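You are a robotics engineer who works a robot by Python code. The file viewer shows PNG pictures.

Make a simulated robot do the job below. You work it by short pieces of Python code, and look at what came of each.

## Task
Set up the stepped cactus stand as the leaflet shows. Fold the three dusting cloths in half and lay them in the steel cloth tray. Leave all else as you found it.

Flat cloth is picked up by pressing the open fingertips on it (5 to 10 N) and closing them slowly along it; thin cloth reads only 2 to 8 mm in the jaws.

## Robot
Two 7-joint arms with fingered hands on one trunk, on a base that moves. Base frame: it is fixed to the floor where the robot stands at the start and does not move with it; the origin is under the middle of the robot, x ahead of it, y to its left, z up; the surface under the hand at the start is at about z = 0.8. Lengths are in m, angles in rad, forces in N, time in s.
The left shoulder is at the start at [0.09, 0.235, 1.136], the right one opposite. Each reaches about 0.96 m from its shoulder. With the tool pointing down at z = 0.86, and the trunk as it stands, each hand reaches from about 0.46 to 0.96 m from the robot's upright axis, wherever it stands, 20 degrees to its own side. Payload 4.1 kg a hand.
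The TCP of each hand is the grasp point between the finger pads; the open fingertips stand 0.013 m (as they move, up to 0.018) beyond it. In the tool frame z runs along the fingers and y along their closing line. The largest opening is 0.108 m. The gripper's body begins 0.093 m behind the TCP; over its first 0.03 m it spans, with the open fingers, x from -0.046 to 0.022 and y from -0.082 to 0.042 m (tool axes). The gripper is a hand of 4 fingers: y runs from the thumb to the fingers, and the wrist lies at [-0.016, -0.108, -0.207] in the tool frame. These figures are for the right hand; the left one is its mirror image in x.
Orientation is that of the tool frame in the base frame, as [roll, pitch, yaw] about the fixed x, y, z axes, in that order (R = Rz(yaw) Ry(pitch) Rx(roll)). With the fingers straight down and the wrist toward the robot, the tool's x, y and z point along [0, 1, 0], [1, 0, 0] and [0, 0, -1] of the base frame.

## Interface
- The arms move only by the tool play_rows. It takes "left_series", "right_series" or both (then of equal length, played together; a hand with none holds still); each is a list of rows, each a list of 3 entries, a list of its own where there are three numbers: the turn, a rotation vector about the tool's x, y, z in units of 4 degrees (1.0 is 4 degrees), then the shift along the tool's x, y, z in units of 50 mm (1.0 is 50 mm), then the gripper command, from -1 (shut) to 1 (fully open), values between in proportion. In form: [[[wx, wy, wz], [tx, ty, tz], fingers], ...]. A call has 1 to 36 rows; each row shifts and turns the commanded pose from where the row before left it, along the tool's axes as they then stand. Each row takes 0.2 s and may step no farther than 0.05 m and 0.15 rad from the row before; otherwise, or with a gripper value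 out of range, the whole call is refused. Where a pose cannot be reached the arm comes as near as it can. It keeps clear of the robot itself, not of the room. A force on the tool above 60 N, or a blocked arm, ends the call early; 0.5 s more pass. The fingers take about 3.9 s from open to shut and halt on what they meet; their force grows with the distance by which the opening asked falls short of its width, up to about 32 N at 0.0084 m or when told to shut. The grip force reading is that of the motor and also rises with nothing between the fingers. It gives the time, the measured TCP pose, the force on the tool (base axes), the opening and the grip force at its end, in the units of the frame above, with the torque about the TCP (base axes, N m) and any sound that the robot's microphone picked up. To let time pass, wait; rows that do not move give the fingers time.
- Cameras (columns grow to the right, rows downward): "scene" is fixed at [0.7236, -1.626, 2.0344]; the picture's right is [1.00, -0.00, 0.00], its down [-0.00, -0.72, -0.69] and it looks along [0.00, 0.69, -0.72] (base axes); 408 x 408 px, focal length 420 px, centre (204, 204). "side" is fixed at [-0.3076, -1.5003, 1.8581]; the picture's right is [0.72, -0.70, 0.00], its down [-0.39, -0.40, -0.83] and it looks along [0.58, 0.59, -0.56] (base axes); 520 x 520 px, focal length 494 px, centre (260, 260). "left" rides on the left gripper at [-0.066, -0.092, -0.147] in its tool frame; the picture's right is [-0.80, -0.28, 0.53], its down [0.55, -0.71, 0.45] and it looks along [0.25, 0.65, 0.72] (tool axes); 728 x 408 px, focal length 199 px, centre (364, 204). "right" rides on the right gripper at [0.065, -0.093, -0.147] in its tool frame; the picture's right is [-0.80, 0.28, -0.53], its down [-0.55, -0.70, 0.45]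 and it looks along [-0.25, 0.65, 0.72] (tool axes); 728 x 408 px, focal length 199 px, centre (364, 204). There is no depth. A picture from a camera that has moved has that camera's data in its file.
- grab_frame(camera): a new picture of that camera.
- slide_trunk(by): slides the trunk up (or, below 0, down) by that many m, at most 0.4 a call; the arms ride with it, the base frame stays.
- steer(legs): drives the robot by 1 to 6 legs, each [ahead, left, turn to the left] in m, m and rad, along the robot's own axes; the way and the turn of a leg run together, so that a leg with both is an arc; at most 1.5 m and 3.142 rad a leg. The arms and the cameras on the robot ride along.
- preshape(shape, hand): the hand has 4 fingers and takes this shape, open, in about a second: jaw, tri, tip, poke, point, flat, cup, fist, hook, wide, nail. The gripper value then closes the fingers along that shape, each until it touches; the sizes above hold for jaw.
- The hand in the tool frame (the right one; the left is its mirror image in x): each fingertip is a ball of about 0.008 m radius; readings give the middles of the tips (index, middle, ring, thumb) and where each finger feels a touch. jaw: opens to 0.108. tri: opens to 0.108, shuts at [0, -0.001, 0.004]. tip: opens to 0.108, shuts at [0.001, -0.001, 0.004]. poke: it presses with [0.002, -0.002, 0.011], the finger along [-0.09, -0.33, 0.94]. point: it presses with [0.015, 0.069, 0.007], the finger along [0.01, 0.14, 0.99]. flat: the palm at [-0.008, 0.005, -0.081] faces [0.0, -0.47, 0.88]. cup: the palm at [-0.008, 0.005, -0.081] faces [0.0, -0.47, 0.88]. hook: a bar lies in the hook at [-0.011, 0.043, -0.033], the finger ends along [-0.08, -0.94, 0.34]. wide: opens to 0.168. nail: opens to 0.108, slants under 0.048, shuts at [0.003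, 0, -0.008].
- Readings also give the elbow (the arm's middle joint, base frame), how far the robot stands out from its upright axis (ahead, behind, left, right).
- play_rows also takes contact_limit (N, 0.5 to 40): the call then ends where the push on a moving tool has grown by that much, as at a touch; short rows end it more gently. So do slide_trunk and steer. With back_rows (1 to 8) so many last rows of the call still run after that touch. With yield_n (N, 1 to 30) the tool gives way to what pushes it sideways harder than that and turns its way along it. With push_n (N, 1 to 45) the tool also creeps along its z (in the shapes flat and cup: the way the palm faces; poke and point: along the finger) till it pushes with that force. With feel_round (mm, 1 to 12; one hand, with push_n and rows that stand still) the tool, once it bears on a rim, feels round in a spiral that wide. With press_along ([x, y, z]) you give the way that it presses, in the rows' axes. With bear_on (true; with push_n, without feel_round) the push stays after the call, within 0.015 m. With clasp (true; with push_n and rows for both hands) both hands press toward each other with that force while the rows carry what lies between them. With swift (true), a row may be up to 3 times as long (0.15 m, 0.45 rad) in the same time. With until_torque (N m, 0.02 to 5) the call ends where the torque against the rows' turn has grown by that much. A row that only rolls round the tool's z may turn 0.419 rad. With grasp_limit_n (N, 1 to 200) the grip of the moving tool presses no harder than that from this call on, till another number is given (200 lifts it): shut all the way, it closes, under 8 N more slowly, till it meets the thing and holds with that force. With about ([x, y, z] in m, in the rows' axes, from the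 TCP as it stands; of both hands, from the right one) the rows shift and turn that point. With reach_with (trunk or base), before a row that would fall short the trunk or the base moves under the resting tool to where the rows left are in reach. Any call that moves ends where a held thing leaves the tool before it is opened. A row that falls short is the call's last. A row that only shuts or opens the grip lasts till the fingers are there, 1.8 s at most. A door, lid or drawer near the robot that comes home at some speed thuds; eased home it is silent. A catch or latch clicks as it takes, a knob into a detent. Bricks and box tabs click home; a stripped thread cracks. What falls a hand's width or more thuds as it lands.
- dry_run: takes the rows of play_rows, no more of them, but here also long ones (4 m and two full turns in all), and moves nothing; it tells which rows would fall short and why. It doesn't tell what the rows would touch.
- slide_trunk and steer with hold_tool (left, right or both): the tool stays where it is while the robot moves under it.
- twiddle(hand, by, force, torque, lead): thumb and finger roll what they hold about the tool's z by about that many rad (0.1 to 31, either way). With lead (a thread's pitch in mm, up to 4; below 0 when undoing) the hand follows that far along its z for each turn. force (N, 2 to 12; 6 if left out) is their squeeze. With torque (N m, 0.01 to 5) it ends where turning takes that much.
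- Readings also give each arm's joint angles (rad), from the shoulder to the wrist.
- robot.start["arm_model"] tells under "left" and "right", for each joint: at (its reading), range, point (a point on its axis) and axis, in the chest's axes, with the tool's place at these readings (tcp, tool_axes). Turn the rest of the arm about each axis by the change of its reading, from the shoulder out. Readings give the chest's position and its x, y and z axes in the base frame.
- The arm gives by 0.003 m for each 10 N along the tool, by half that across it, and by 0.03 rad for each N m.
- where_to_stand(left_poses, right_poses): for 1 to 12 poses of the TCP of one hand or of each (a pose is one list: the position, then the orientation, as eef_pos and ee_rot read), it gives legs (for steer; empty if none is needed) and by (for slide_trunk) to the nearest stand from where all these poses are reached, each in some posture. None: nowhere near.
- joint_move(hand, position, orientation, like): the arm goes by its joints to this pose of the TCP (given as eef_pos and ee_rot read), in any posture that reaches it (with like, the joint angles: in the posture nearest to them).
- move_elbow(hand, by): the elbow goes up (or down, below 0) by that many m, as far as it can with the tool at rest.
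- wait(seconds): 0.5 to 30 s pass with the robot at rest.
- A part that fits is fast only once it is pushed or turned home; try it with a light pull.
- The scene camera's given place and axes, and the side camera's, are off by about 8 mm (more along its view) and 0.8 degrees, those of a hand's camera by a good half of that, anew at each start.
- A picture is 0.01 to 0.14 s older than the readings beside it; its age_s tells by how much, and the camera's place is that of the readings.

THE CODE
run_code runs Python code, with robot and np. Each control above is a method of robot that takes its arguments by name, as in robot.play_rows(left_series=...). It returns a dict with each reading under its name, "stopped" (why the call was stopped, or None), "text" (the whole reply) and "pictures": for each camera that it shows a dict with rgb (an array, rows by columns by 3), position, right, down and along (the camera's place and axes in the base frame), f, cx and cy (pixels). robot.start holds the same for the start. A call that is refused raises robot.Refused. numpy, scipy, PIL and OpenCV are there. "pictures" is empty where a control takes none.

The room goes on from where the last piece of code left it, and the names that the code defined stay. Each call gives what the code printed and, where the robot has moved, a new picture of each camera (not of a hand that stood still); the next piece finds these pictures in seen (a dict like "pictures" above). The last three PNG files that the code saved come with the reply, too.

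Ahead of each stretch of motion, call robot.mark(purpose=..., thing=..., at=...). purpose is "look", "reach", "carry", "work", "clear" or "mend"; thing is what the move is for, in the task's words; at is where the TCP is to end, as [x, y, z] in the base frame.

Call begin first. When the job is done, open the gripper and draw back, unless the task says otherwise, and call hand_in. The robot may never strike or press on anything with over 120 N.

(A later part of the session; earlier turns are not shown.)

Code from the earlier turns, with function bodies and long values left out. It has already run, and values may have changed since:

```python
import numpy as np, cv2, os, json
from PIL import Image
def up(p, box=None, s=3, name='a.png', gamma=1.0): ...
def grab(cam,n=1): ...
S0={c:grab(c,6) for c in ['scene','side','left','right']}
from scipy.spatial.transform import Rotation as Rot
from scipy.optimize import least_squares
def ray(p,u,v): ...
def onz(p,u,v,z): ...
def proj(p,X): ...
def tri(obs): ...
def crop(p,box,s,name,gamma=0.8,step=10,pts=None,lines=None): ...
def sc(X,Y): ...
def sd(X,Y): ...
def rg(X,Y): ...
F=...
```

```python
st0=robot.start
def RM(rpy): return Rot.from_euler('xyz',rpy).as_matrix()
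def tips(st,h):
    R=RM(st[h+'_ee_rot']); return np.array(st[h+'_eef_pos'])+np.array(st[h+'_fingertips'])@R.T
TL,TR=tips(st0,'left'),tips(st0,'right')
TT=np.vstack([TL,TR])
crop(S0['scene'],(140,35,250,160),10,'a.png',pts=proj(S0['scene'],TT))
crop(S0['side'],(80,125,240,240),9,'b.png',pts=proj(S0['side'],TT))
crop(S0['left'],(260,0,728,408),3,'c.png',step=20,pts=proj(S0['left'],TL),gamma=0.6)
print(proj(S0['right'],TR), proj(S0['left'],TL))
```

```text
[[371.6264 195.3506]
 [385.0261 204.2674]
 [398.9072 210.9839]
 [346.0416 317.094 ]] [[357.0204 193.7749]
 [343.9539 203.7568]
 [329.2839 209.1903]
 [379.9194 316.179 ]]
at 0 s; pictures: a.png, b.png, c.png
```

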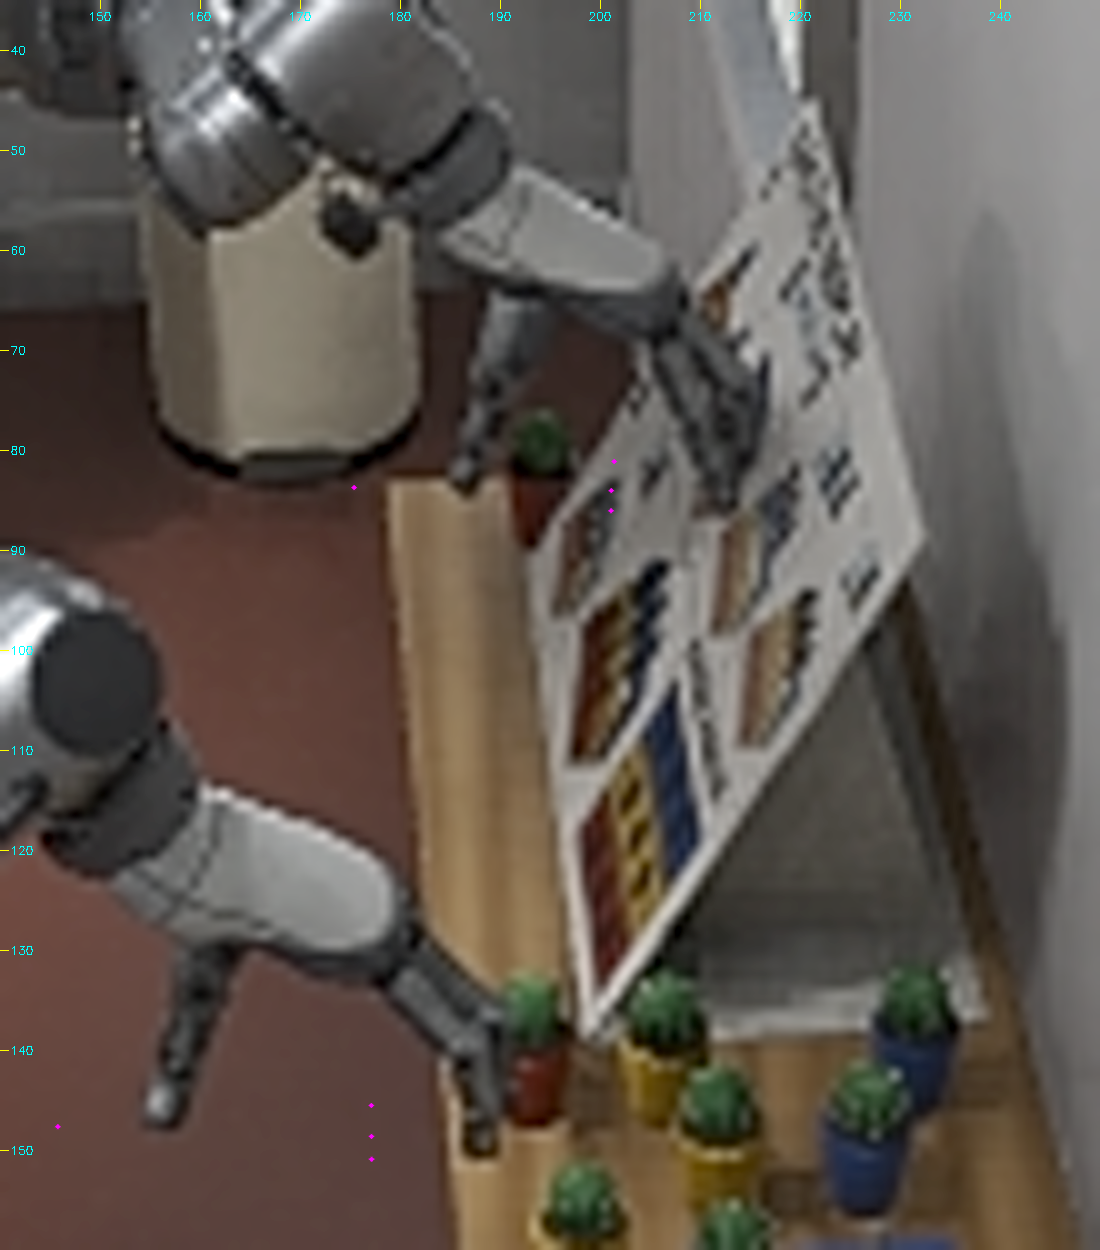

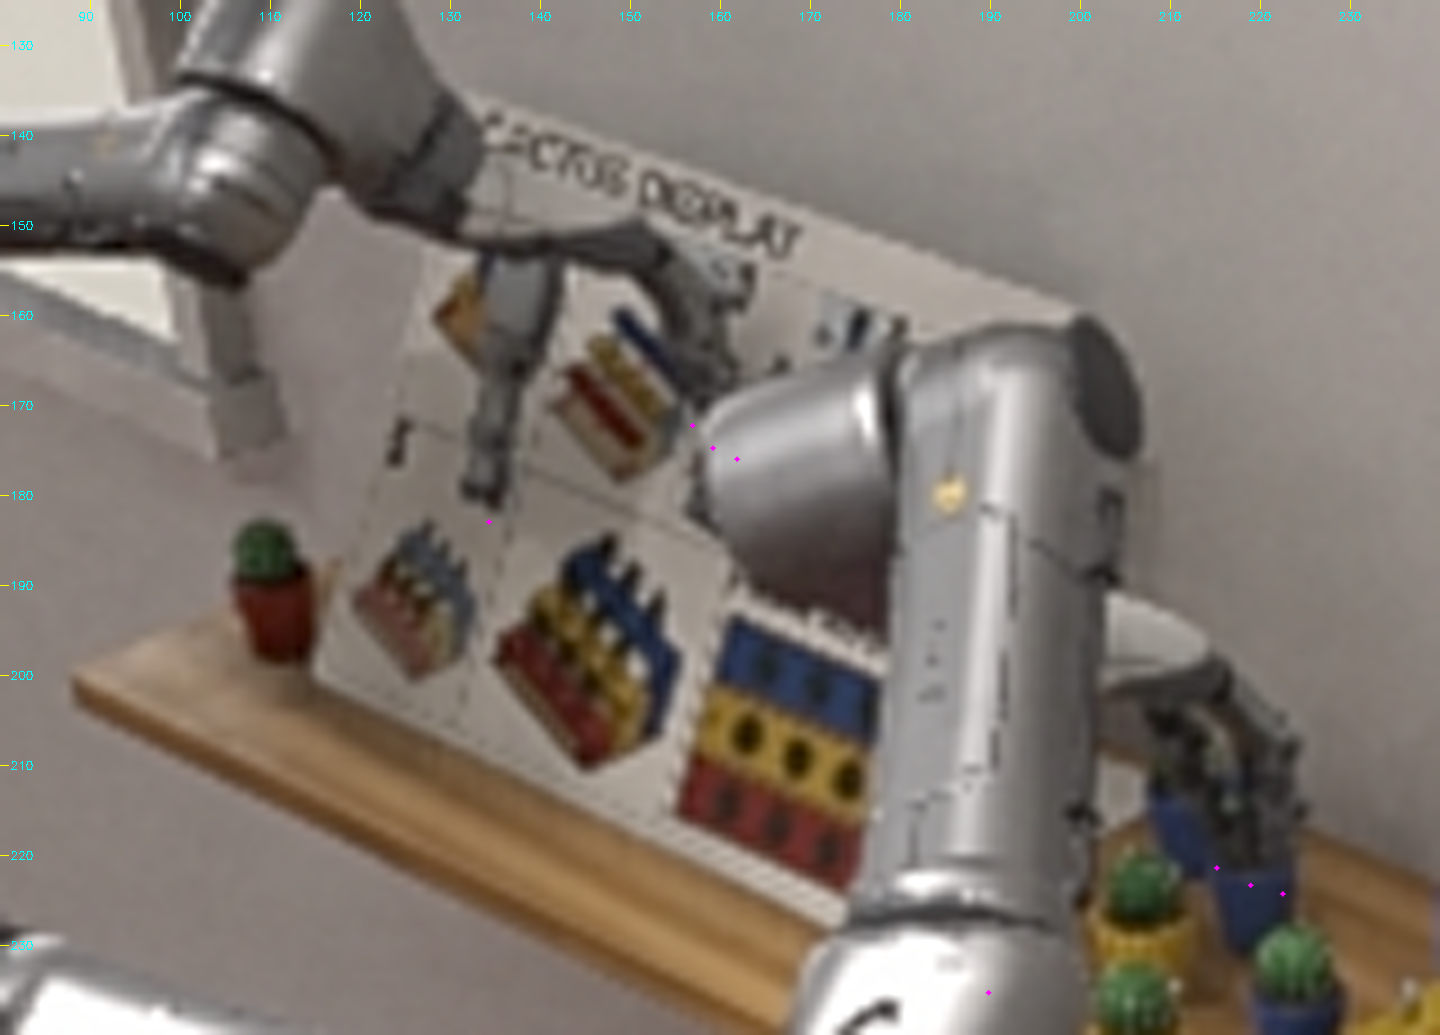

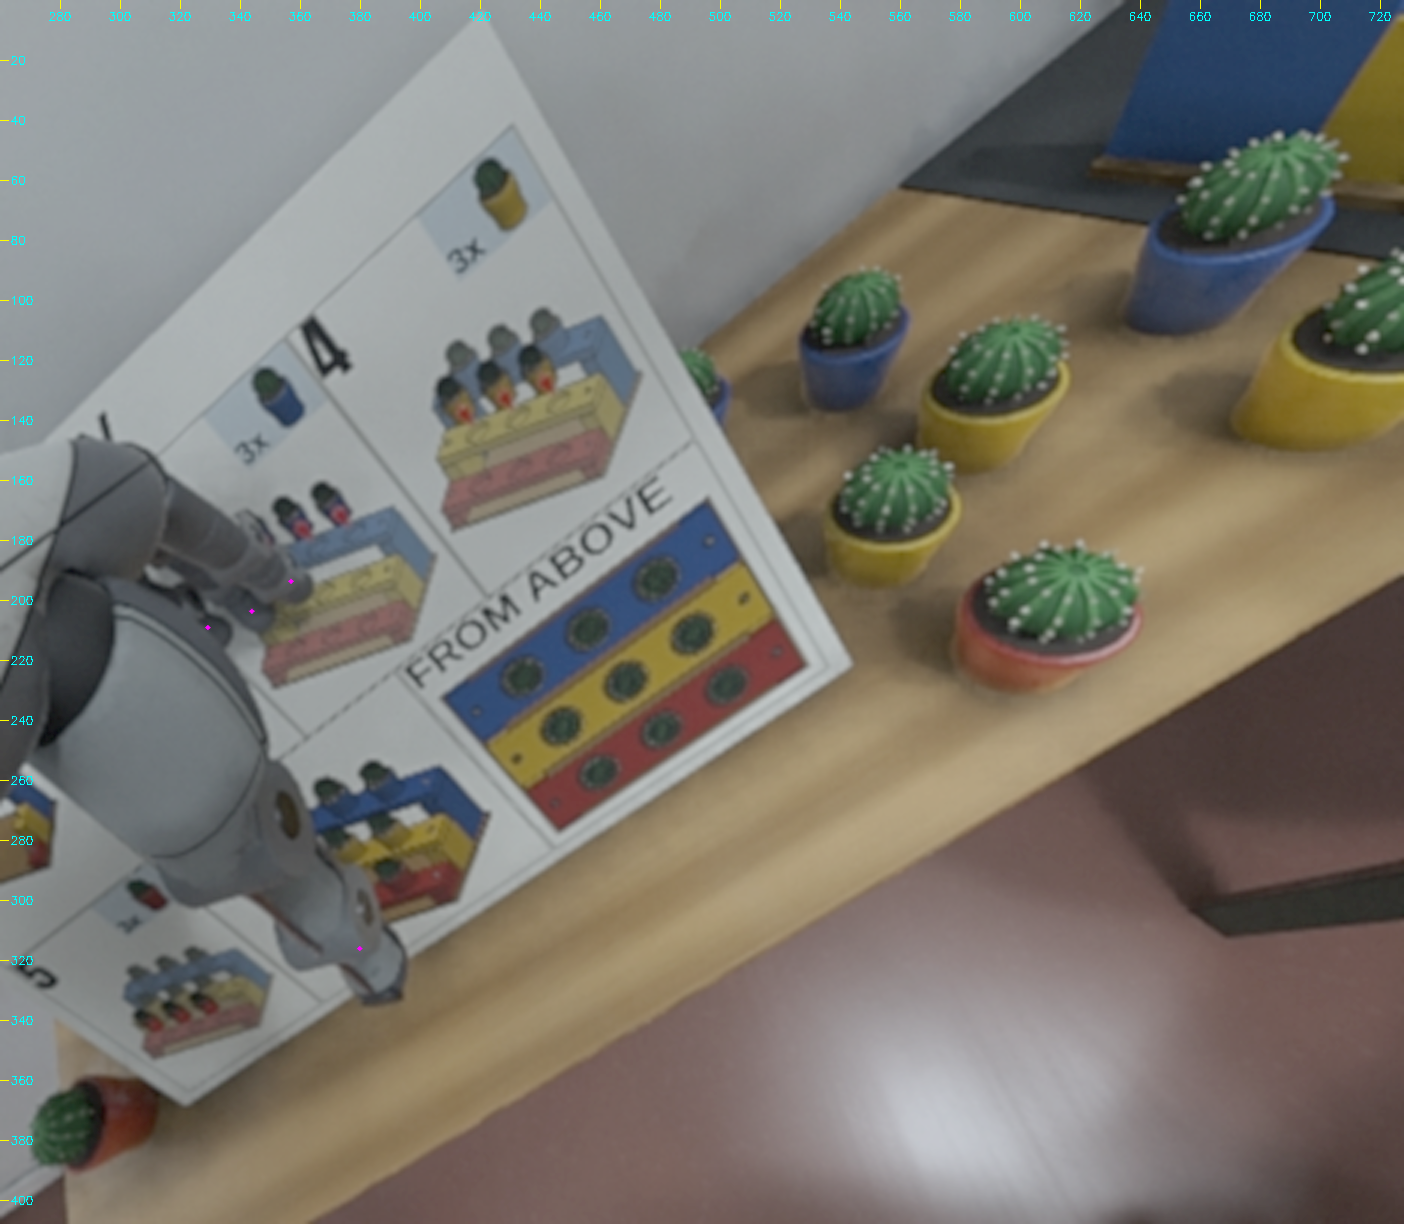

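```python
CORR={c:np.zeros(6) for c in ['scene','side','left','right']}
def cor(p,cam,c=None):
    c=CORR[cam] if c is None else c
    R=np.stack([p['right'],p['down'],p['along']],1).astype(float)
    U,_,Vt=np.linalg.svd(R); R=U@Vt
    q=dict(p); q['position']=np.array(p['position'])+R@c[:3]
    R2=R@Rot.from_rotvec(c[3:]).as_matrix()
    q['right'],q['down'],q['along']=R2.T
    return q
VIEWS={c+'0':(c,S0[c]) for c in S0}
OBS=[] # (point,view,u,v,sigma)
for k,o in F.items():
    for c,uv in o.items(): OBS.append((k,c+'0',*uv,0.5))
KNOWN={'Lth':TL[3],'Lix':TL[0],'Rth':TR[3],'Rrg':TR[2],'Rix':TR[0],'Rmd':TR[1],'Lmd':TL[1],'Lrg':TL[2]}
def lf(X,Y): return (260+X/3,Y/3)
def r3(X,Y): return (X/3,Y/3)
def sc2(X,Y): return (140+X/10,35+Y/10)
def sd2(X,Y): return (80+X/9,125+Y/9)
OBS+=[('Lth','scene0',186.3,82.0,1.2),('Rth','scene0',156.3,145.5,1.2),('Rrg','scene0',188.0,149.0,1),('Lix','scene0',212.2,84.7,1.2),('Lth','side0',133.7,178.9,1.2),
 ('lfBR','scene0',*sc2(590,1040),0.7),('lfBR','left0',*lf(853,663),0.5),
 ('lfTR','scene0',*sc2(925,540),0.7),('lfTR','left0',*lf(485,10),1),
 ('lfBL','scene0',*sc2(527,557),1),('lfBL','side0',*sd2(312,677),0.7),('lfBL','left0',*lf(186,1105),0.5),
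 ('shFL','scene0',*sc2(388,480),0.7),('shFL','side0',*sd2(72,678),0.7),
 ('tblc','left0',*lf(900,187),0.7),
 ('faBR','left0',*lf(808,665),0.5),('faBR','right0',*r3(472,380),0.5),('faBR','scene0',*sc2(601,995),1),
 ('faTR','left0',*lf(709,497),0.5),('faTR','right0',*r3(518,184),0.5),
 ('faBL','left0',*lf(560,831),0.5),('faBL','right0',*r3(110,200),0.5),('faBL','side0',*sd2(675,812),1),
 ('bsc','left0',*lf(1092,162),1),('bsc','right0',*rg(402,195),1),
 ('pkA','scene0',90+86/4,30+1093/4,0.7),('pkA','side0',741/2.5,964/2.5,0.7),
 ('pkB','scene0',90+391/4,30+1075/4,0.7),('pkB','side0',867/2.5,842/2.5,0.7),
 ('pkC','scene0',90+408/4,30+1373/4,0.7),('pkC','side0',1058/2.5,943/2.5,0.7),
 ('pkD','scene0',90+60/4,30+1395/4,0.7),('pkD','side0',943/2.5,1092/2.5,0.7),
 ('grA','scene0',90+106/4,30+828/4,0.7),('grA','side0',552/2.5,851/2.5,0.7),
 ('grC','scene0',90+383/4,30+1039/4,0.7),('grC','side0',839/2.5,833/2.5,0.7),
 ('grD','scene0',90+85/4,30+1056/4,0.7),('grD','side0',712/2.5,950/2.5,0.7),
 ('whB','scene0',90+669/4,30+792/4,0.7),('whB','side0',803/2.5,654/2.5,0.7),
 ('tbFR','scene0',90+27/4,30+1436/4,0.7),('tbFR','side0',952/2.5,1128/2.5,0.7),
]
PTS={}
SAMEZ=[['Yh1','Yh2','Rh1','Rh2','Bh1','Bh2','Rr1','Rr2','Rr3','Yr1','Yr2','Yr3'],['pkA','pkB','pkC','pkD','grA','grC','grD','whB','greenc','whitec','tblc','tbFR']]
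def BA(verbose=True,extra=None):
    names=sorted({o[0] for o in OBS if o[0] not in KNOWN})
    for n in names:
        if n not in PTS:
            ob=[(cor(VIEWS[o[1]][1],VIEWS[o[1]][0]),o[2],o[3]) for o in OBS if o[0]==n]
            PTS[n]=tri(ob)[0] if len(ob)>1 else onz(*ob[0],0.8)
    cams=['scene','side','left','right']
    x0=np.concatenate([CORR[c] for c in cams]+[PTS[n] for n in names])
    idx={n:i for i,n in enumerate(names)}
    byv={v:[o for o in OBS if o[1]==v] for v in VIEWS}
    def res(x,split=False):
        C={c:x[6*i:6*i+6] for i,c in enumerate(cams)}; P=x[24:].reshape(-1,3)
        r=[];L=[]
        for v,os_ in byv.items():
            if not os_: continue
            c,p=VIEWS[v]; q=cor(p,c,C[c])
            X=np.array([KNOWN[o[0]] if o[0] in KNOWN else P[idx[o[0]]] for o in os_])
            e=proj(q,X)-np.array([o[2:4] for o in os_])
            r.append((e/np.array([o[4] for o in os_])[:,None]).ravel()); L+=[(o[0],v,ee) for o,ee in zip(os_,e)]
        if split: return L
        for c in cams:
            k=1 if c in('scene','side') else 0.55
            r.append(C[c]/(k*np.array([.008,.008,.012,.014,.014,.014])))
        for g in SAMEZ:
            z=np.array([P[idx[n]][2] for n in g if n in idx]); r.append((z-z.mean())/0.0007)
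        if extra: r.append(extra({n:P[idx[n]] for n in names}))
        return np.concatenate(r)
    s=least_squares(res,x0,loss='soft_l1',f_scale=2,x_scale=0.01)
    for i,c in enumerate(cams): CORR[c]=s.x[6*i:6*i+6]
    for n in names: PTS[n]=s.x[24+3*idx[n]:27+3*idx[n]]
    if verbose:
        print('cost',s.cost,len(s.fun))
        for c in cams: print(c,CORR[c][:3]*1000,np.degrees(CORR[c][3:]))
        for n,v,e in res(s.x,True):
            if np.abs(e).max()>1.2: print('  res',n,v,e.round(1))
    return s
s=BA()
for n in PTS: print(n,PTS[n])
```

```text
cost 21.21393723137836 246
scene [-1.8158 -0.0827 -4.8931] [-0.1884 -1.201  -1.0503]
side [0.6211 5.2571 1.3724] [-0.4234  0.009   0.1926]
left [-0.0019 -4.1212 -1.5659] [0.2936 0.0425 0.0317]
right [-3.1457  0.4891  2.5258] [ 0.3378 -0.1413  0.6199]
  res tblc scene0 [-1.3 -0.6]
  res tbFR scene0 [-1.5 -0.1]
Bh1 [ 0.4121 -0.3712  0.8147]
Bh2 [ 0.4413 -0.6059  0.8147]
Bp1 [ 0.7883 -0.3103  0.908 ]
Bp2 [ 0.8124 -0.5453  0.9094]
Rh1 [ 0.4952 -0.355   0.8147]
Rh2 [ 0.5222 -0.5884  0.8146]
Rp1 [ 0.6553 -0.3247  0.8306]
Rp2 [ 0.6819 -0.5607  0.8289]
Rr1 [ 0.5002 -0.4042  0.8146]
Rr2 [ 0.508  -0.4716  0.8146]
Rr3 [ 0.516  -0.5387  0.8146]
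Yh1 [ 0.5759 -0.3327  0.8147]
Yh2 [ 0.6027 -0.5662  0.8147]
Yp1 [ 0.721  -0.3163  0.8691]
Yp2 [ 0.7478 -0.5522  0.8695]
Yr1 [ 0.5813 -0.382   0.8147]
Yr2 [ 0.5894 -0.4494  0.8147]
Yr3 [ 0.5967 -0.5173  0.8147]
bsc [ 0.8153 -0.2886  0.8127]
faBL [0.6458 0.1186 0.8218]
faBR [ 0.6613 -0.0151  0.8214]
faTR [ 0.7096 -0.0097  0.9078]
grA [ 0.3657 -0.6352  0.8034]
grC [ 0.6388 -0.8586  0.8034]
grD [ 0.3895 -0.8794  0.8035]
greenc [ 0.615  -0.6109  0.8036]
lfBL [0.6103 0.3876 0.8051]
lfBR [ 0.6568 -0.033   0.8068]
lfTR [ 0.8054 -0.0169  1.0664]
pkA [ 0.3972 -0.915   0.8035]
pkB [ 0.6485 -0.8931  0.8035]
pkC [ 0.6724 -1.1405  0.8034]
pkD [ 0.4204 -1.1623  0.8035]
shFL [0.5287 0.485  0.7978]
tbFR [ 0.3972 -1.1909  0.8031]
tblc [ 0.8894 -0.2607  0.8027]
whB [ 0.9009 -0.5795  0.8035]
whitec [ 0.6459 -0.5998  0.8037]
at 0 s; pictures: none, as the robot has not moved
```

```python
from scipy.spatial.transform import Slerp
ST=dict(robot.start)
GRIP={'left':1.0,'right':1.0}
def pose(h,st=None):
    st=ST if st is None else st
    return np.array(st[h+'_eef_pos'],float),RM(st[h+'_ee_rot'])
def Rz(a): return Rot.from_rotvec([0,0,a]).as_matrix()
RD=np.array([[0,1,0],[1,0,0],[0,0,-1.]]).T
def down(yaw,pitch=0.,roll=0.):
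    # yaw: heading of tool y (thumb->fingers); pitch>0 tips the fingers forward; roll about the heading
    return Rz(yaw)@Rot.from_rotvec([0,-pitch,0]).as_matrix()@Rot.from_rotvec([roll,0,0]).as_matrix()@RD
def rpy(R): return Rot.from_matrix(R).as_euler('xyz')
def g_of(w): return float(np.clip(w/0.108*2-1,-1,1))
def dense(p0,R0,wps,blend=0.04,N=60):
    P=[np.array(p0,float)]+[np.array(w[0],float) for w in wps]
    Rs=[R0]
    for w in wps: Rs.append(Rs[-1] if w[1] is None else w[1])
    sl=Slerp(np.arange(len(P)),Rot.from_matrix(np.array(Rs)))
    K=len(P)-1
    t=np.linspace(0,K,K*N+1)
    X=np.stack([np.interp(t,np.arange(K+1),[p[i] for p in P]) for i in range(3)],1)
    Q=sl(t).as_matrix()
    for k in range(1,K):
        b=blend[k-1] if isinstance(blend,(list,tuple)) else blend
        l0=np.linalg.norm(P[k]-P[k-1]); l1=np.linalg.norm(P[k+1]-P[k])
        if b<=0 or min(l0,l1)<1e-4: continue
        a0=min(0.5,b/l0); a1=min(0.5,b/l1)
        A=P[k]+(P[k-1]-P[k])*a0; B=P[k]+(P[k+1]-P[k])*a1
        m=(t>=k-a0)&(t<=k+a1)
        u=np.where(t[m]<k,0.5*(t[m]-(k-a0))/a0,0.5+0.5*(t[m]-k)/a1)[:,None]
        X[m]=(1-u)**2*A+2*u*(1-u)*P[k]+u**2*B
    return t,X,Q
def timing(X,Q,v,w,acc=0.35,v0=0.,v1=0.):
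    d=np.linalg.norm(np.diff(X,axis=0),axis=1); a=Rot.from_matrix(np.einsum('nji,njk->nik',Q[:-1],Q[1:])).magnitude()
    ds=np.maximum(np.maximum(d/v,a/w),1e-9); s=np.r_[0,np.cumsum(ds)]
    sm=(s[1:]+s[:-1])/2
    sp=np.minimum(1,np.minimum(np.sqrt(2*acc*sm+v0**2+0.02),np.sqrt(2*acc*(s[-1]-sm)+v1**2+0.02)))
    return np.r_[0,np.cumsum(ds/sp)]
def sample(t,X,Q,T,n):
    tt=np.interp(np.linspace(0,T[-1],n+1),T,t)
    Xs=np.stack([np.interp(tt,t,X[:,i]) for i in range(3)],1)
    Qs=Slerp(t,Rot.from_matrix(Q))(np.clip(tt,t[0],t[-1])).as_matrix()
    return tt,Xs,Qs
def torows(Xs,Qs,g):
    rows=[]
    for i in range(len(Xs)-1):
        w=Rot.from_matrix(Qs[i].T@Qs[i+1]).as_rotvec()/np.radians(4)
        d=Qs[i].T@(Xs[i+1]-Xs[i])/0.05
        rows.append([[float(x) for x in w],[float(x) for x in d],float(g[i] if np.ndim(g) else g)])
    return rows
def plan(spec,v=0.042,w=0.13,blend=0.04,nmin=1,acc=0.35,start=None):
    # spec: hand -> list of (pos,R or None[,grip from the start of that leg])
    D={}
    for h,wps in spec.items():
        p0,R0=pose(h) if not(start and h in start) else start[h]
        t,X,Q=dense(p0,R0,wps,blend); D[h]=(t,X,Q,timing(X,Q,v,w,acc))
    n=max(nmin,max(int(np.ceil(d[3][-1])) for d in D.values()))
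    out={}
    for h,wps in spec.items():
        tt,Xs,Qs=sample(*D[h],n)
        gs=[];g=GRIP[h]
        for q in wps:
            if len(q)>2 and q[2] is not None: g=q[2]
            gs.append(g)
        out[h+'_series']=torows(Xs,Qs,[gs[min(int(x),len(wps)-1)] for x in tt[:-1]+1e-9])
    return out
def show(r,hs=('left','right')):
    print('t',r.get('time_s'),'stopped:',r.get('stopped'))
    for h in hs:
        print(' ',h,np.array(r[h+'_eef_pos']),np.array(r[h+'_ee_rot']),'F',r[h+'_ft_force'],'T',r[h+'_ft_torque'],'w',r[h+'_gripper_width'],'gf',r[h+'_grasp_force'])
    known=('time_s','left_','right_','trunk travel','robot x','stands out','chest ')
    for line in r['text'].split('\n'):
        if line.strip() and (not line.startswith(known) or 'touch' in line): print('   >',line)
def upd(r):
    for k,v in r.items():
        if k not in('pictures',): ST[k]=v
    return r
def play(rows,quiet=False,**kw):
    n=len(next(iter(rows.values())))
    for i in range(0,n,36):
        r=upd(robot.play_rows(**{k:v[i:i+36] for k,v in rows.items()},**kw))
        if r['stopped']: break
    for k,v in rows.items(): GRIP[k.split('_')[0]]=v[-1][2]
    if not quiet: show(r,[k.split('_')[0] for k in rows])
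    return r
def dry(rows):
    r=robot.dry_run(**{k:v[:36] for k,v in rows.items()}); print(len(next(iter(rows.values()))),'rows:',r['text']); return r
TH=0.113
EX=np.array([np.cos(TH),np.sin(TH),0]); EY=np.array([-np.sin(TH),np.cos(TH),0]); EZ=np.array([0,0,1.])
CAMT={}
for h in('left','right'):
    p,R=pose(h,robot.start); q=S0[h]
    CAMT[h]=(R.T@(q['position']-p),R.T@q['right'],R.T@q['down'],R.T@q['along'])
def camat(h,p,R):
    a=CAMT[h]; return cor({'position':p+R@a[0],'right':R@a[1],'down':R@a[2],'along':R@a[3],'f':198.8,'cx':364,'cy':204},h)
pL=np.array([0.585,0.52,1.0]);RL=down(0.12)
c=camat('left',pL,RL)
for X in [(0.72,0.35,0.99),(0.73,0.25,0.99),(0.62,0.44,0.84),(0.7,0.45,0.84),(0.78,0.47,0.84),(0.8,0.3,0.84)]: print(X,proj(c,X))
rows=plan({'left':[((0.575,0.23,1.01),down(0.04)),((0.55,0.44,1.01),down(0.1)),(pL,RL)],
           'right':[((0.5087,-0.4717,0.90),down(TH),g_of(0.072))]},blend=0.1)
dry(rows)
```

```text
(0.72, 0.35, 0.99) [472.9255  80.1865]
(0.73, 0.25, 0.99) [570.6368   8.1383]
(0.62, 0.44, 0.84) [461.4205 236.8883]
(0.7, 0.45, 0.84) [433.402  199.5206]
(0.78, 0.47, 0.84) [408.2899 174.5206]
(0.8, 0.3, 0.84) [488.9344 119.3006]
12 rows: every row is in reach
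left fingertips at the last pose, as now bent (base frame): [[0.645, 0.519, 0.997], [0.643, 0.538, 0.997], [0.642, 0.556, 1.001], [0.522, 0.52, 0.999]]
right fingertips at the last pose, as now bent (base frame): [[0.567, -0.455, 0.897], [0.571, -0.474, 0.897], [0.573, -0.492, 0.901], [0.448, -0.485, 0.899]]
at 0 s; pictures: scene, side
```

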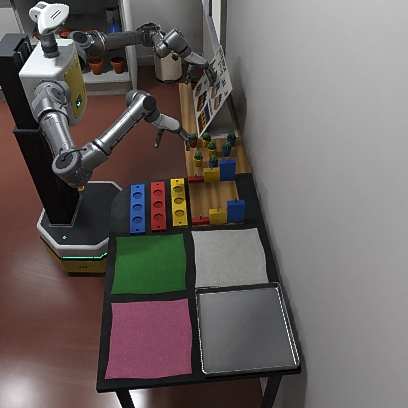

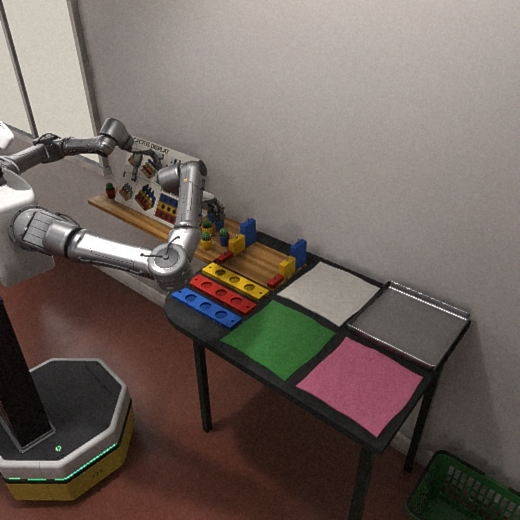

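```python
pL=np.array([0.585,0.51,1.03]);RL=down(-0.05,0.25)
c=camat('left',pL,RL); print(c['position'])
for X in [(0.72,0.35,0.99),(0.73,0.25,0.99),(0.76,0.2,1.04),(0.62,0.44,0.84),(0.7,0.45,0.84),(0.78,0.47,0.84),(0.8,0.3,0.84)]: print(X,proj(c,X))
rows=plan({'left':[((0.575,0.23,1.015),down(0.0,0.08)),(pL,RL)],
           'right':[((0.5087,-0.4717,0.90),down(TH),g_of(0.072))]},blend=0.1)
r=dry(rows)
if 'every row is in reach' in r['text']:
    robot.mark(purpose='look',thing='leaflet',at=[float(x) for x in pL])
    r=play(rows); print(r['text'])
```

```text
[0.4561 0.4484 1.1528]
(0.72, 0.35, 0.99) [451.6089 133.2002]
(0.73, 0.25, 0.99) [512.2898  83.5253]
(0.76, 0.2, 1.04) [523.0523  19.4896]
(0.62, 0.44, 0.84) [469.9839 268.2775]
(0.7, 0.45, 0.84) [438.2732 236.0834]
(0.78, 0.47, 0.84) [412.5859 216.4834]
(0.8, 0.3, 0.84) [476.79   165.2186]
12 rows: every row is in reach
left fingertips at the last pose, as now bent (base frame): [[0.643, 0.499, 1.042], [0.644, 0.518, 1.042], [0.645, 0.536, 1.046], [0.525, 0.521, 1.013]]
right fingertips at the last pose, as now bent (base frame): [[0.567, -0.455, 0.897], [0.571, -0.474, 0.897], [0.573, -0.492, 0.901], [0.448, -0.485, 0.899]]
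t 3.5 stopped: None
  left [0.583  0.5106 1.0301] [2.894 0.    1.518] F [-2.2, 1.1, -1.3] T [-0.17, -0.34, -0.12] w 0.1076 gf 0.1
  right [ 0.5072 -0.4711  0.9011] [ 3.142 -0.003  1.686] F [1.3, 2.0, -1.0] T [-0.18, 0.16, -0.17] w 0.0737 gf 0.1
   > left joints allow a turn about the tool's z of: [0.0, -2.269]
   > right joints allow a turn about the tool's z of: [5.934, 0.0]
time_s: 3.5
left_eef_pos: [0.583, 0.5106, 1.0301]
left_ee_rot: [2.894, 0.0, 1.518]
left_ft_force: [-2.2, 1.1, -1.3]
left_ft_torque: [-0.17, -0.34, -0.12]
left_gripper_width: 0.1076
left_grasp_force: 0.1
left_shape: jaw
left_fingertips: [[-0.0096, 0.0613, 0.0039], [0.0107, 0.0625, 0.0038], [0.0276, 0.0628, -0.0003], [0.0073, -0.0602, 0.0014]]
left_joint angles: [0.33, 1.984, -0.518, 2.112, 1.161, -0.454, 0.871]
left_elbow: [0.094, 0.594, 1.271]
right_eef_pos: [0.5072, -0.4711, 0.9011]
right_ee_rot: [3.142, -0.003, 1.686]
right_ft_force: [1.3, 2.0, -1.0]
right_ft_torque: [-0.18, 0.16, -0.17]
right_gripper_width: 0.0737
right_grasp_force: 0.1
right_shape: jaw
right_fingertips: [[0.0084, 0.0422, 0.005], [-0.0102, 0.0443, 0.0037], [-0.0274, 0.0443, 0.0], [-0.0046, -0.0428, 0.0033]]
right_joint angles: [-0.077, 1.607, 0.023, 1.871, -1.676, 0.873, -2.929]
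right_elbow: [0.092, -0.622, 1.137]
left joints allow a turn about the tool's z of: [0.0, -2.269]
right joints allow a turn about the tool's z of: [5.934, 0.0]
trunk travel left (down, up): [-0.63, 0.31]
robot x, y, heading: [0.002, -0.0009, -0.0]
stands out: [0.66, 0.29, 0.67, 0.69]
chest position: [0.0024, -0.0002, 1.1232]
chest axes: [[1.0, 0.0, -0.0021], [0.0, 1.0, 0.0002], [0.0021, -0.0002, 1.0]]
at 4 s; pictures: scene, right, left, side
```

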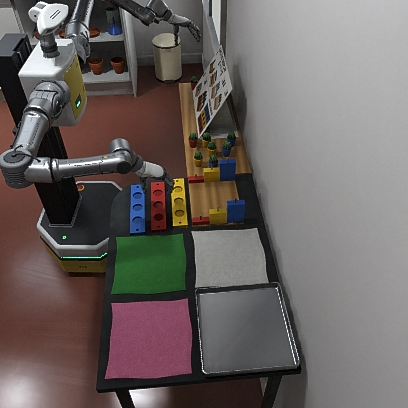

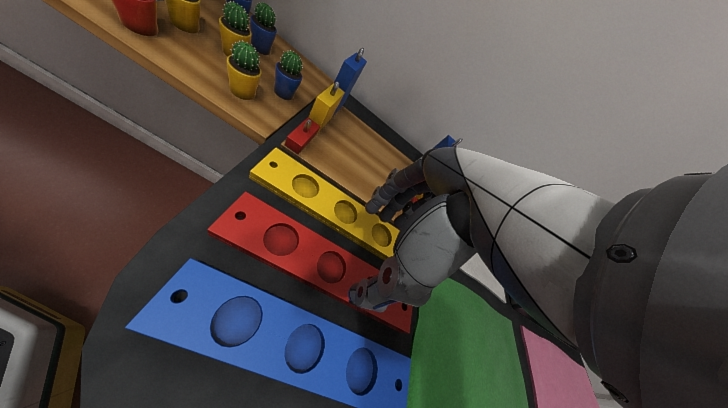

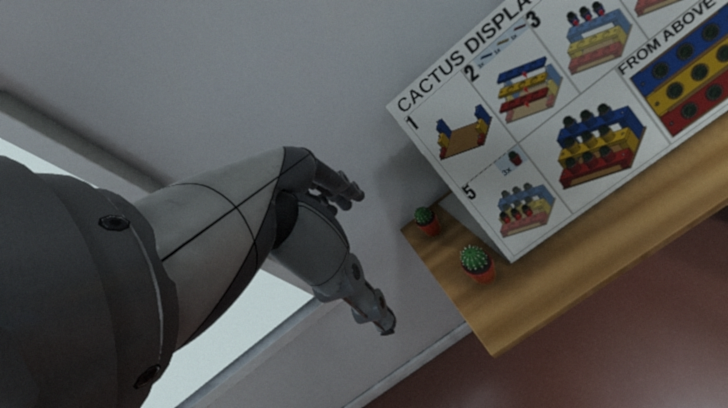

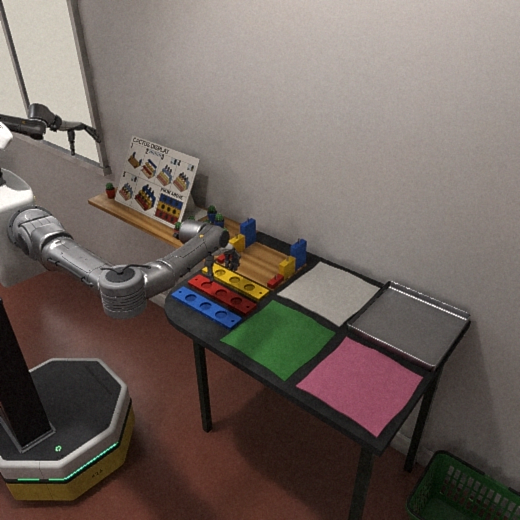

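```python
S1={c:grab(c,8) for c in ['scene','side','left','right']}
def ortho(p,O,ax,ay,W,H,res):
    xs=(np.arange(int(W/res))+.5)*res; ys=(np.arange(int(H/res))+.5)*res
    G=np.array(O)[None,None]+xs[None,:,None]*np.array(ax)+ys[:,None,None]*np.array(ay)
    uv=(proj(p,G)-0.5).astype(np.float32)
    return cv2.remap(np.ascontiguousarray(p['rgb']),uv[...,0],uv[...,1],cv2.INTER_CUBIC)
ax=PTS['lfBR']-PTS['lfBL']; ax/=np.linalg.norm(ax); ay=PTS['lfBR']-PTS['lfTR']; ay/=np.linalg.norm(ay)
O=PTS['lfBL']-ay*0.31-ax*0.01
im=ortho(cor(S1['left'],'left'),O,ax,ay,0.44,0.32,0.0003)
up(im,None,1,'a.png',0.6)
crop(S1['left'],(380,0,600,300),5,'b.png',gamma=0.6)
crop(S1['right'],(100,0,480,408),3,'c.png',step=20)
```

```text
at 4 s; pictures: a.png, b.png, c.png
```

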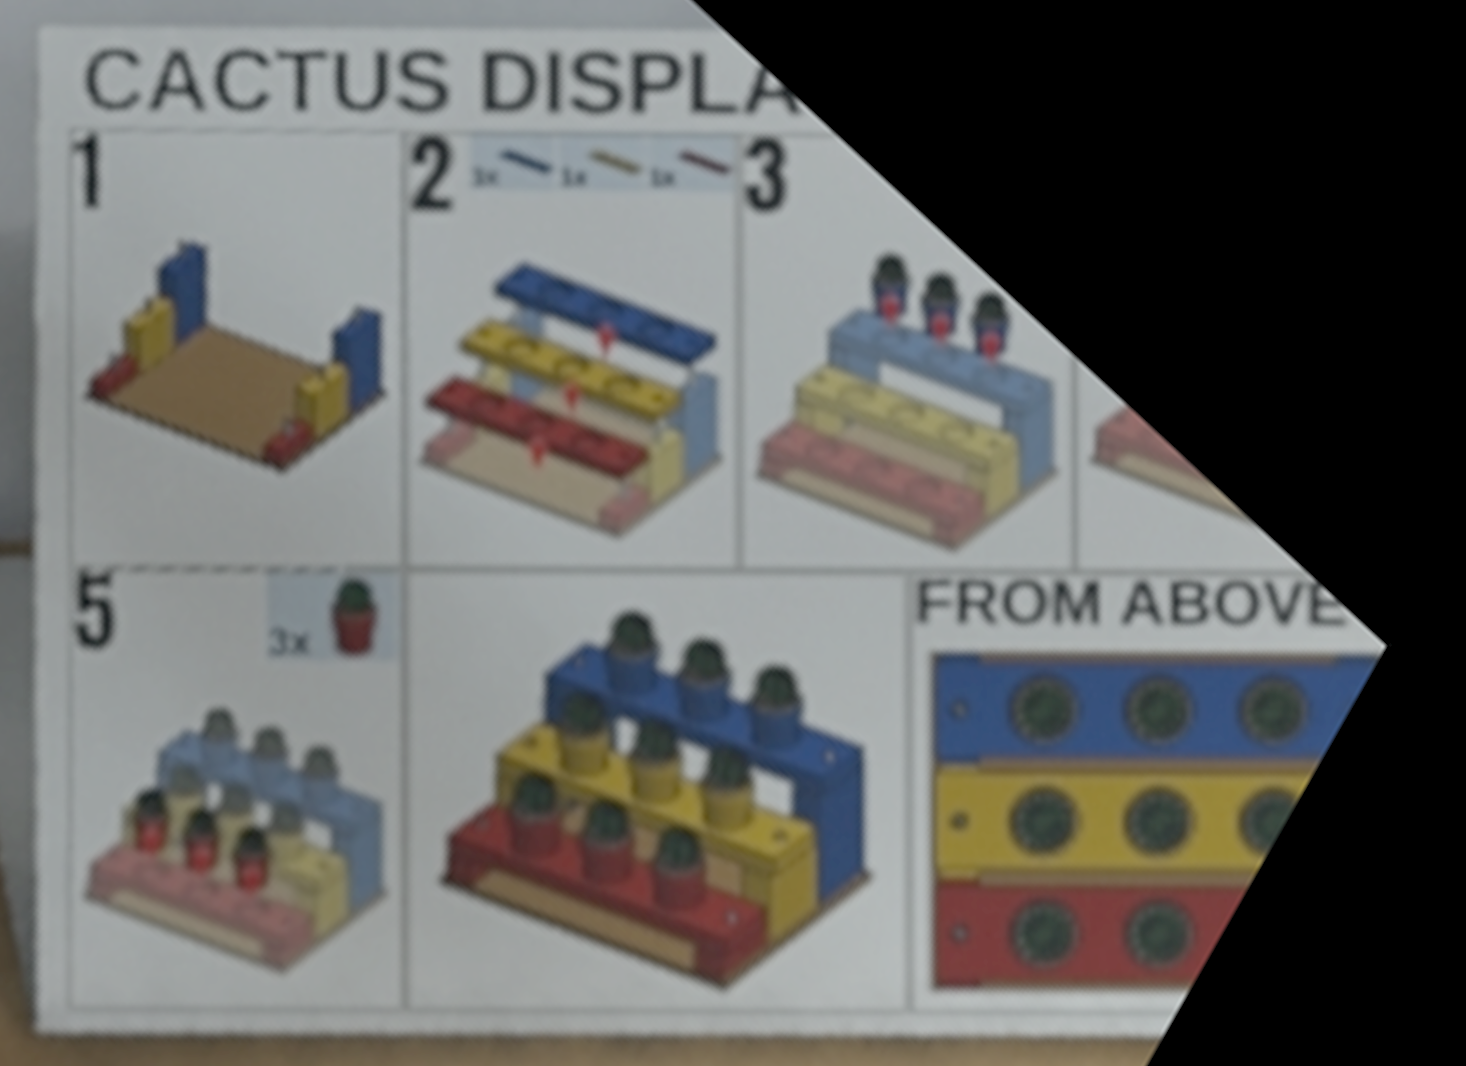

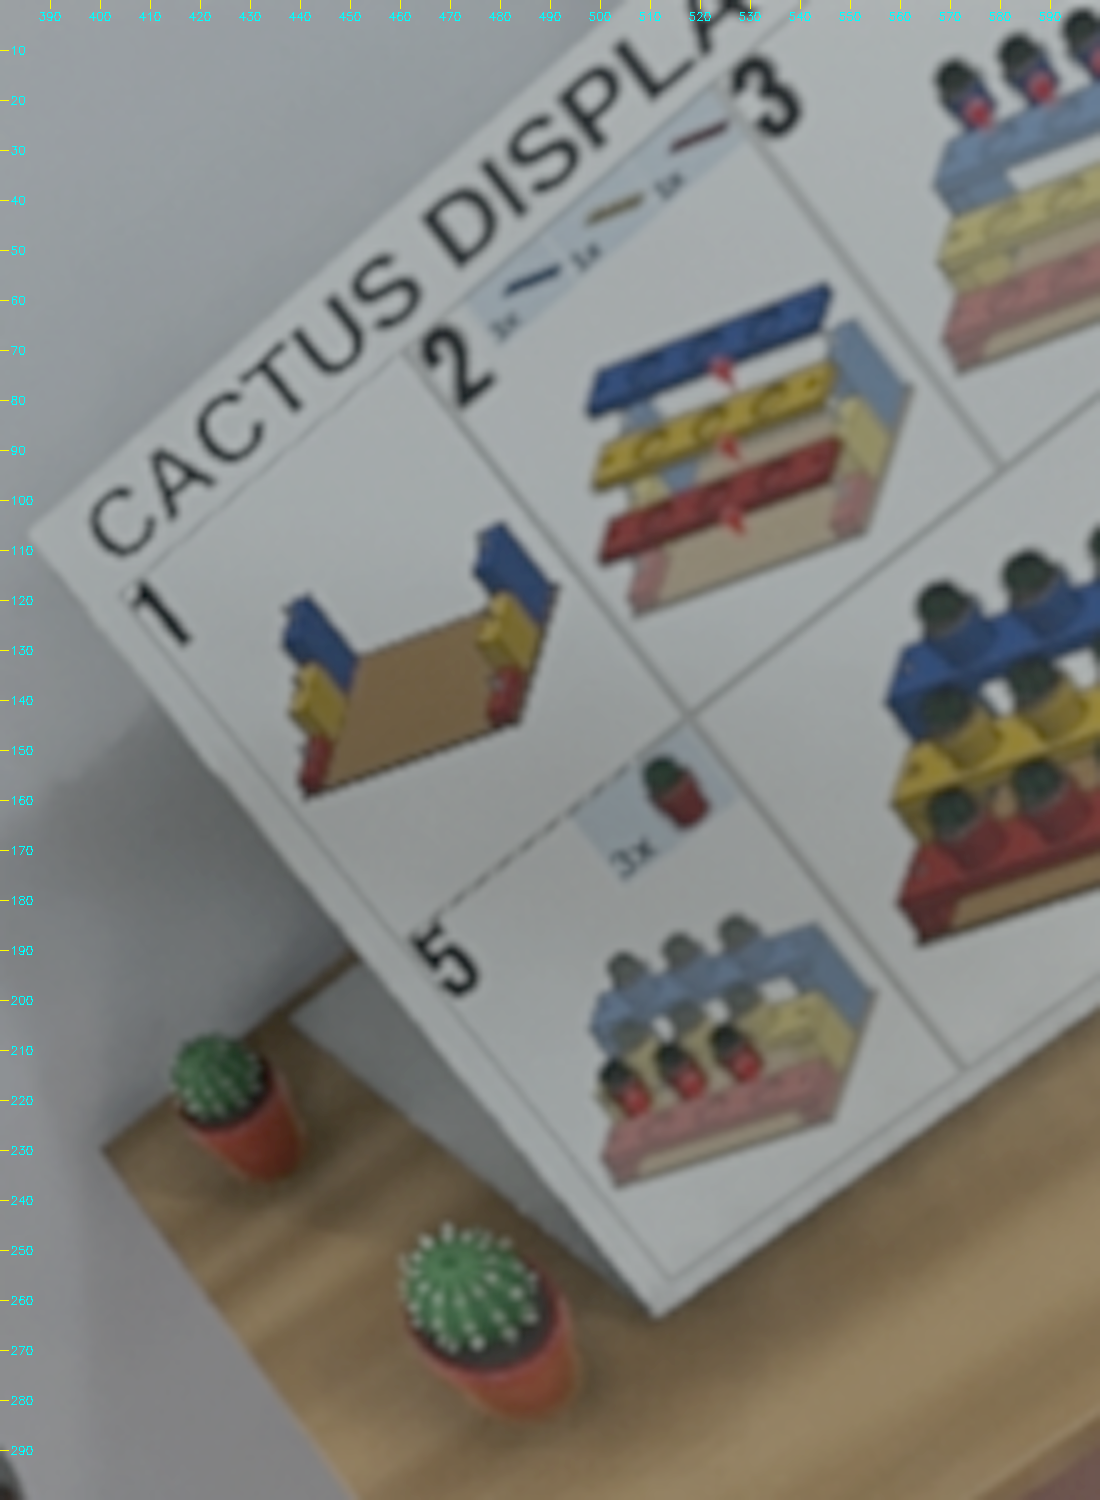

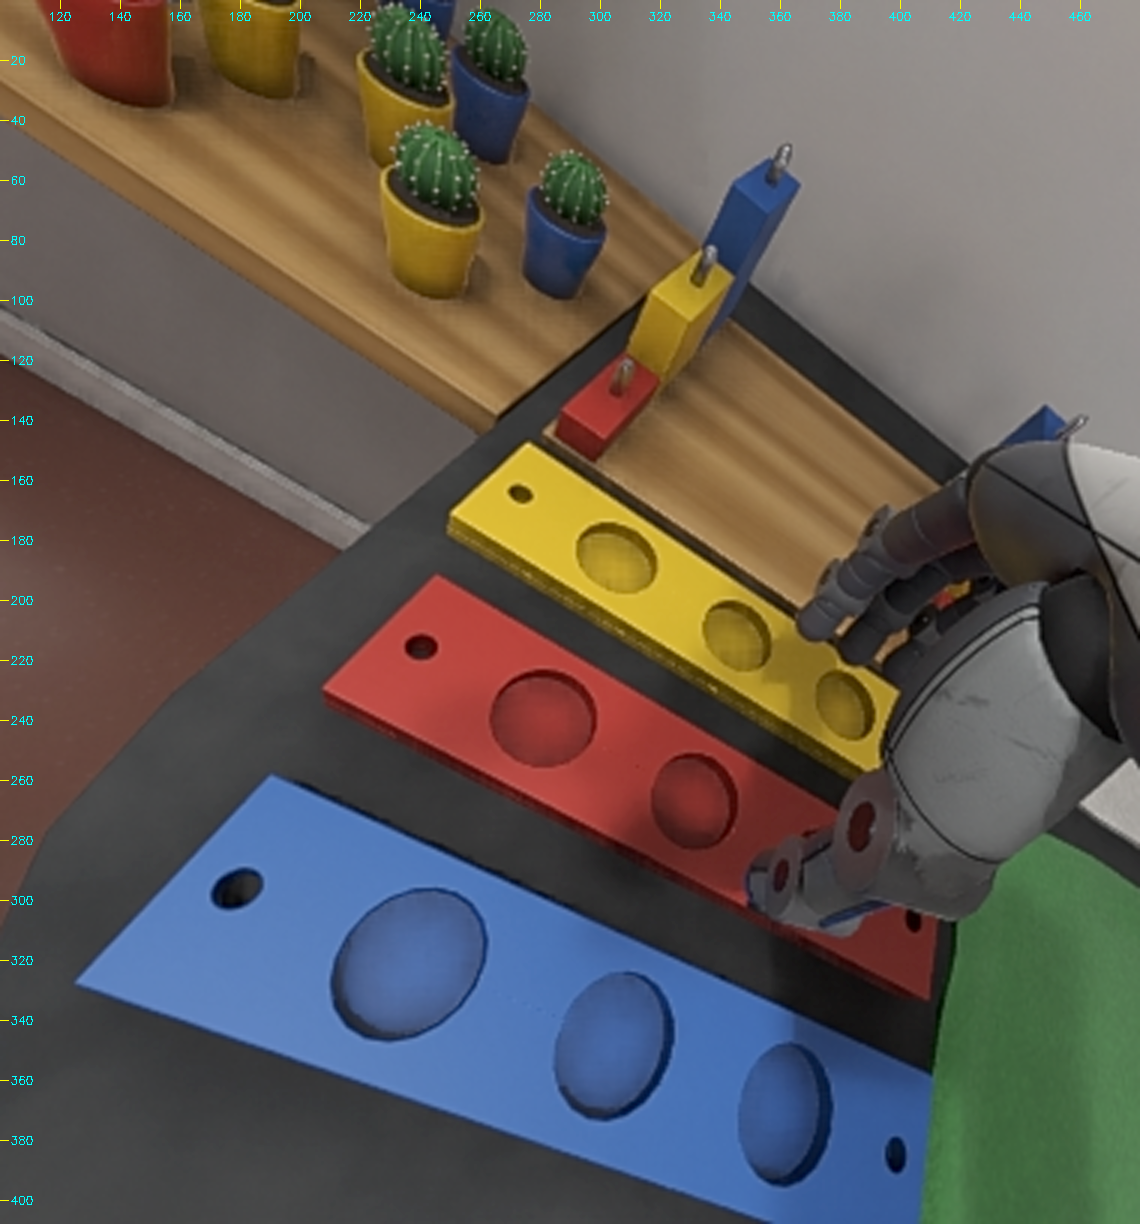

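```python
crop(S1['right'],(270,40,380,165),11,'a.png',step=5)
crop(S0['right'],(305,140,385,265),11,'b.png',step=5)
crop(S1['right'],(420,125,480,165),15,'c.png',step=5)
```

```text
at 4 s; pictures: a.png, b.png, c.png
```

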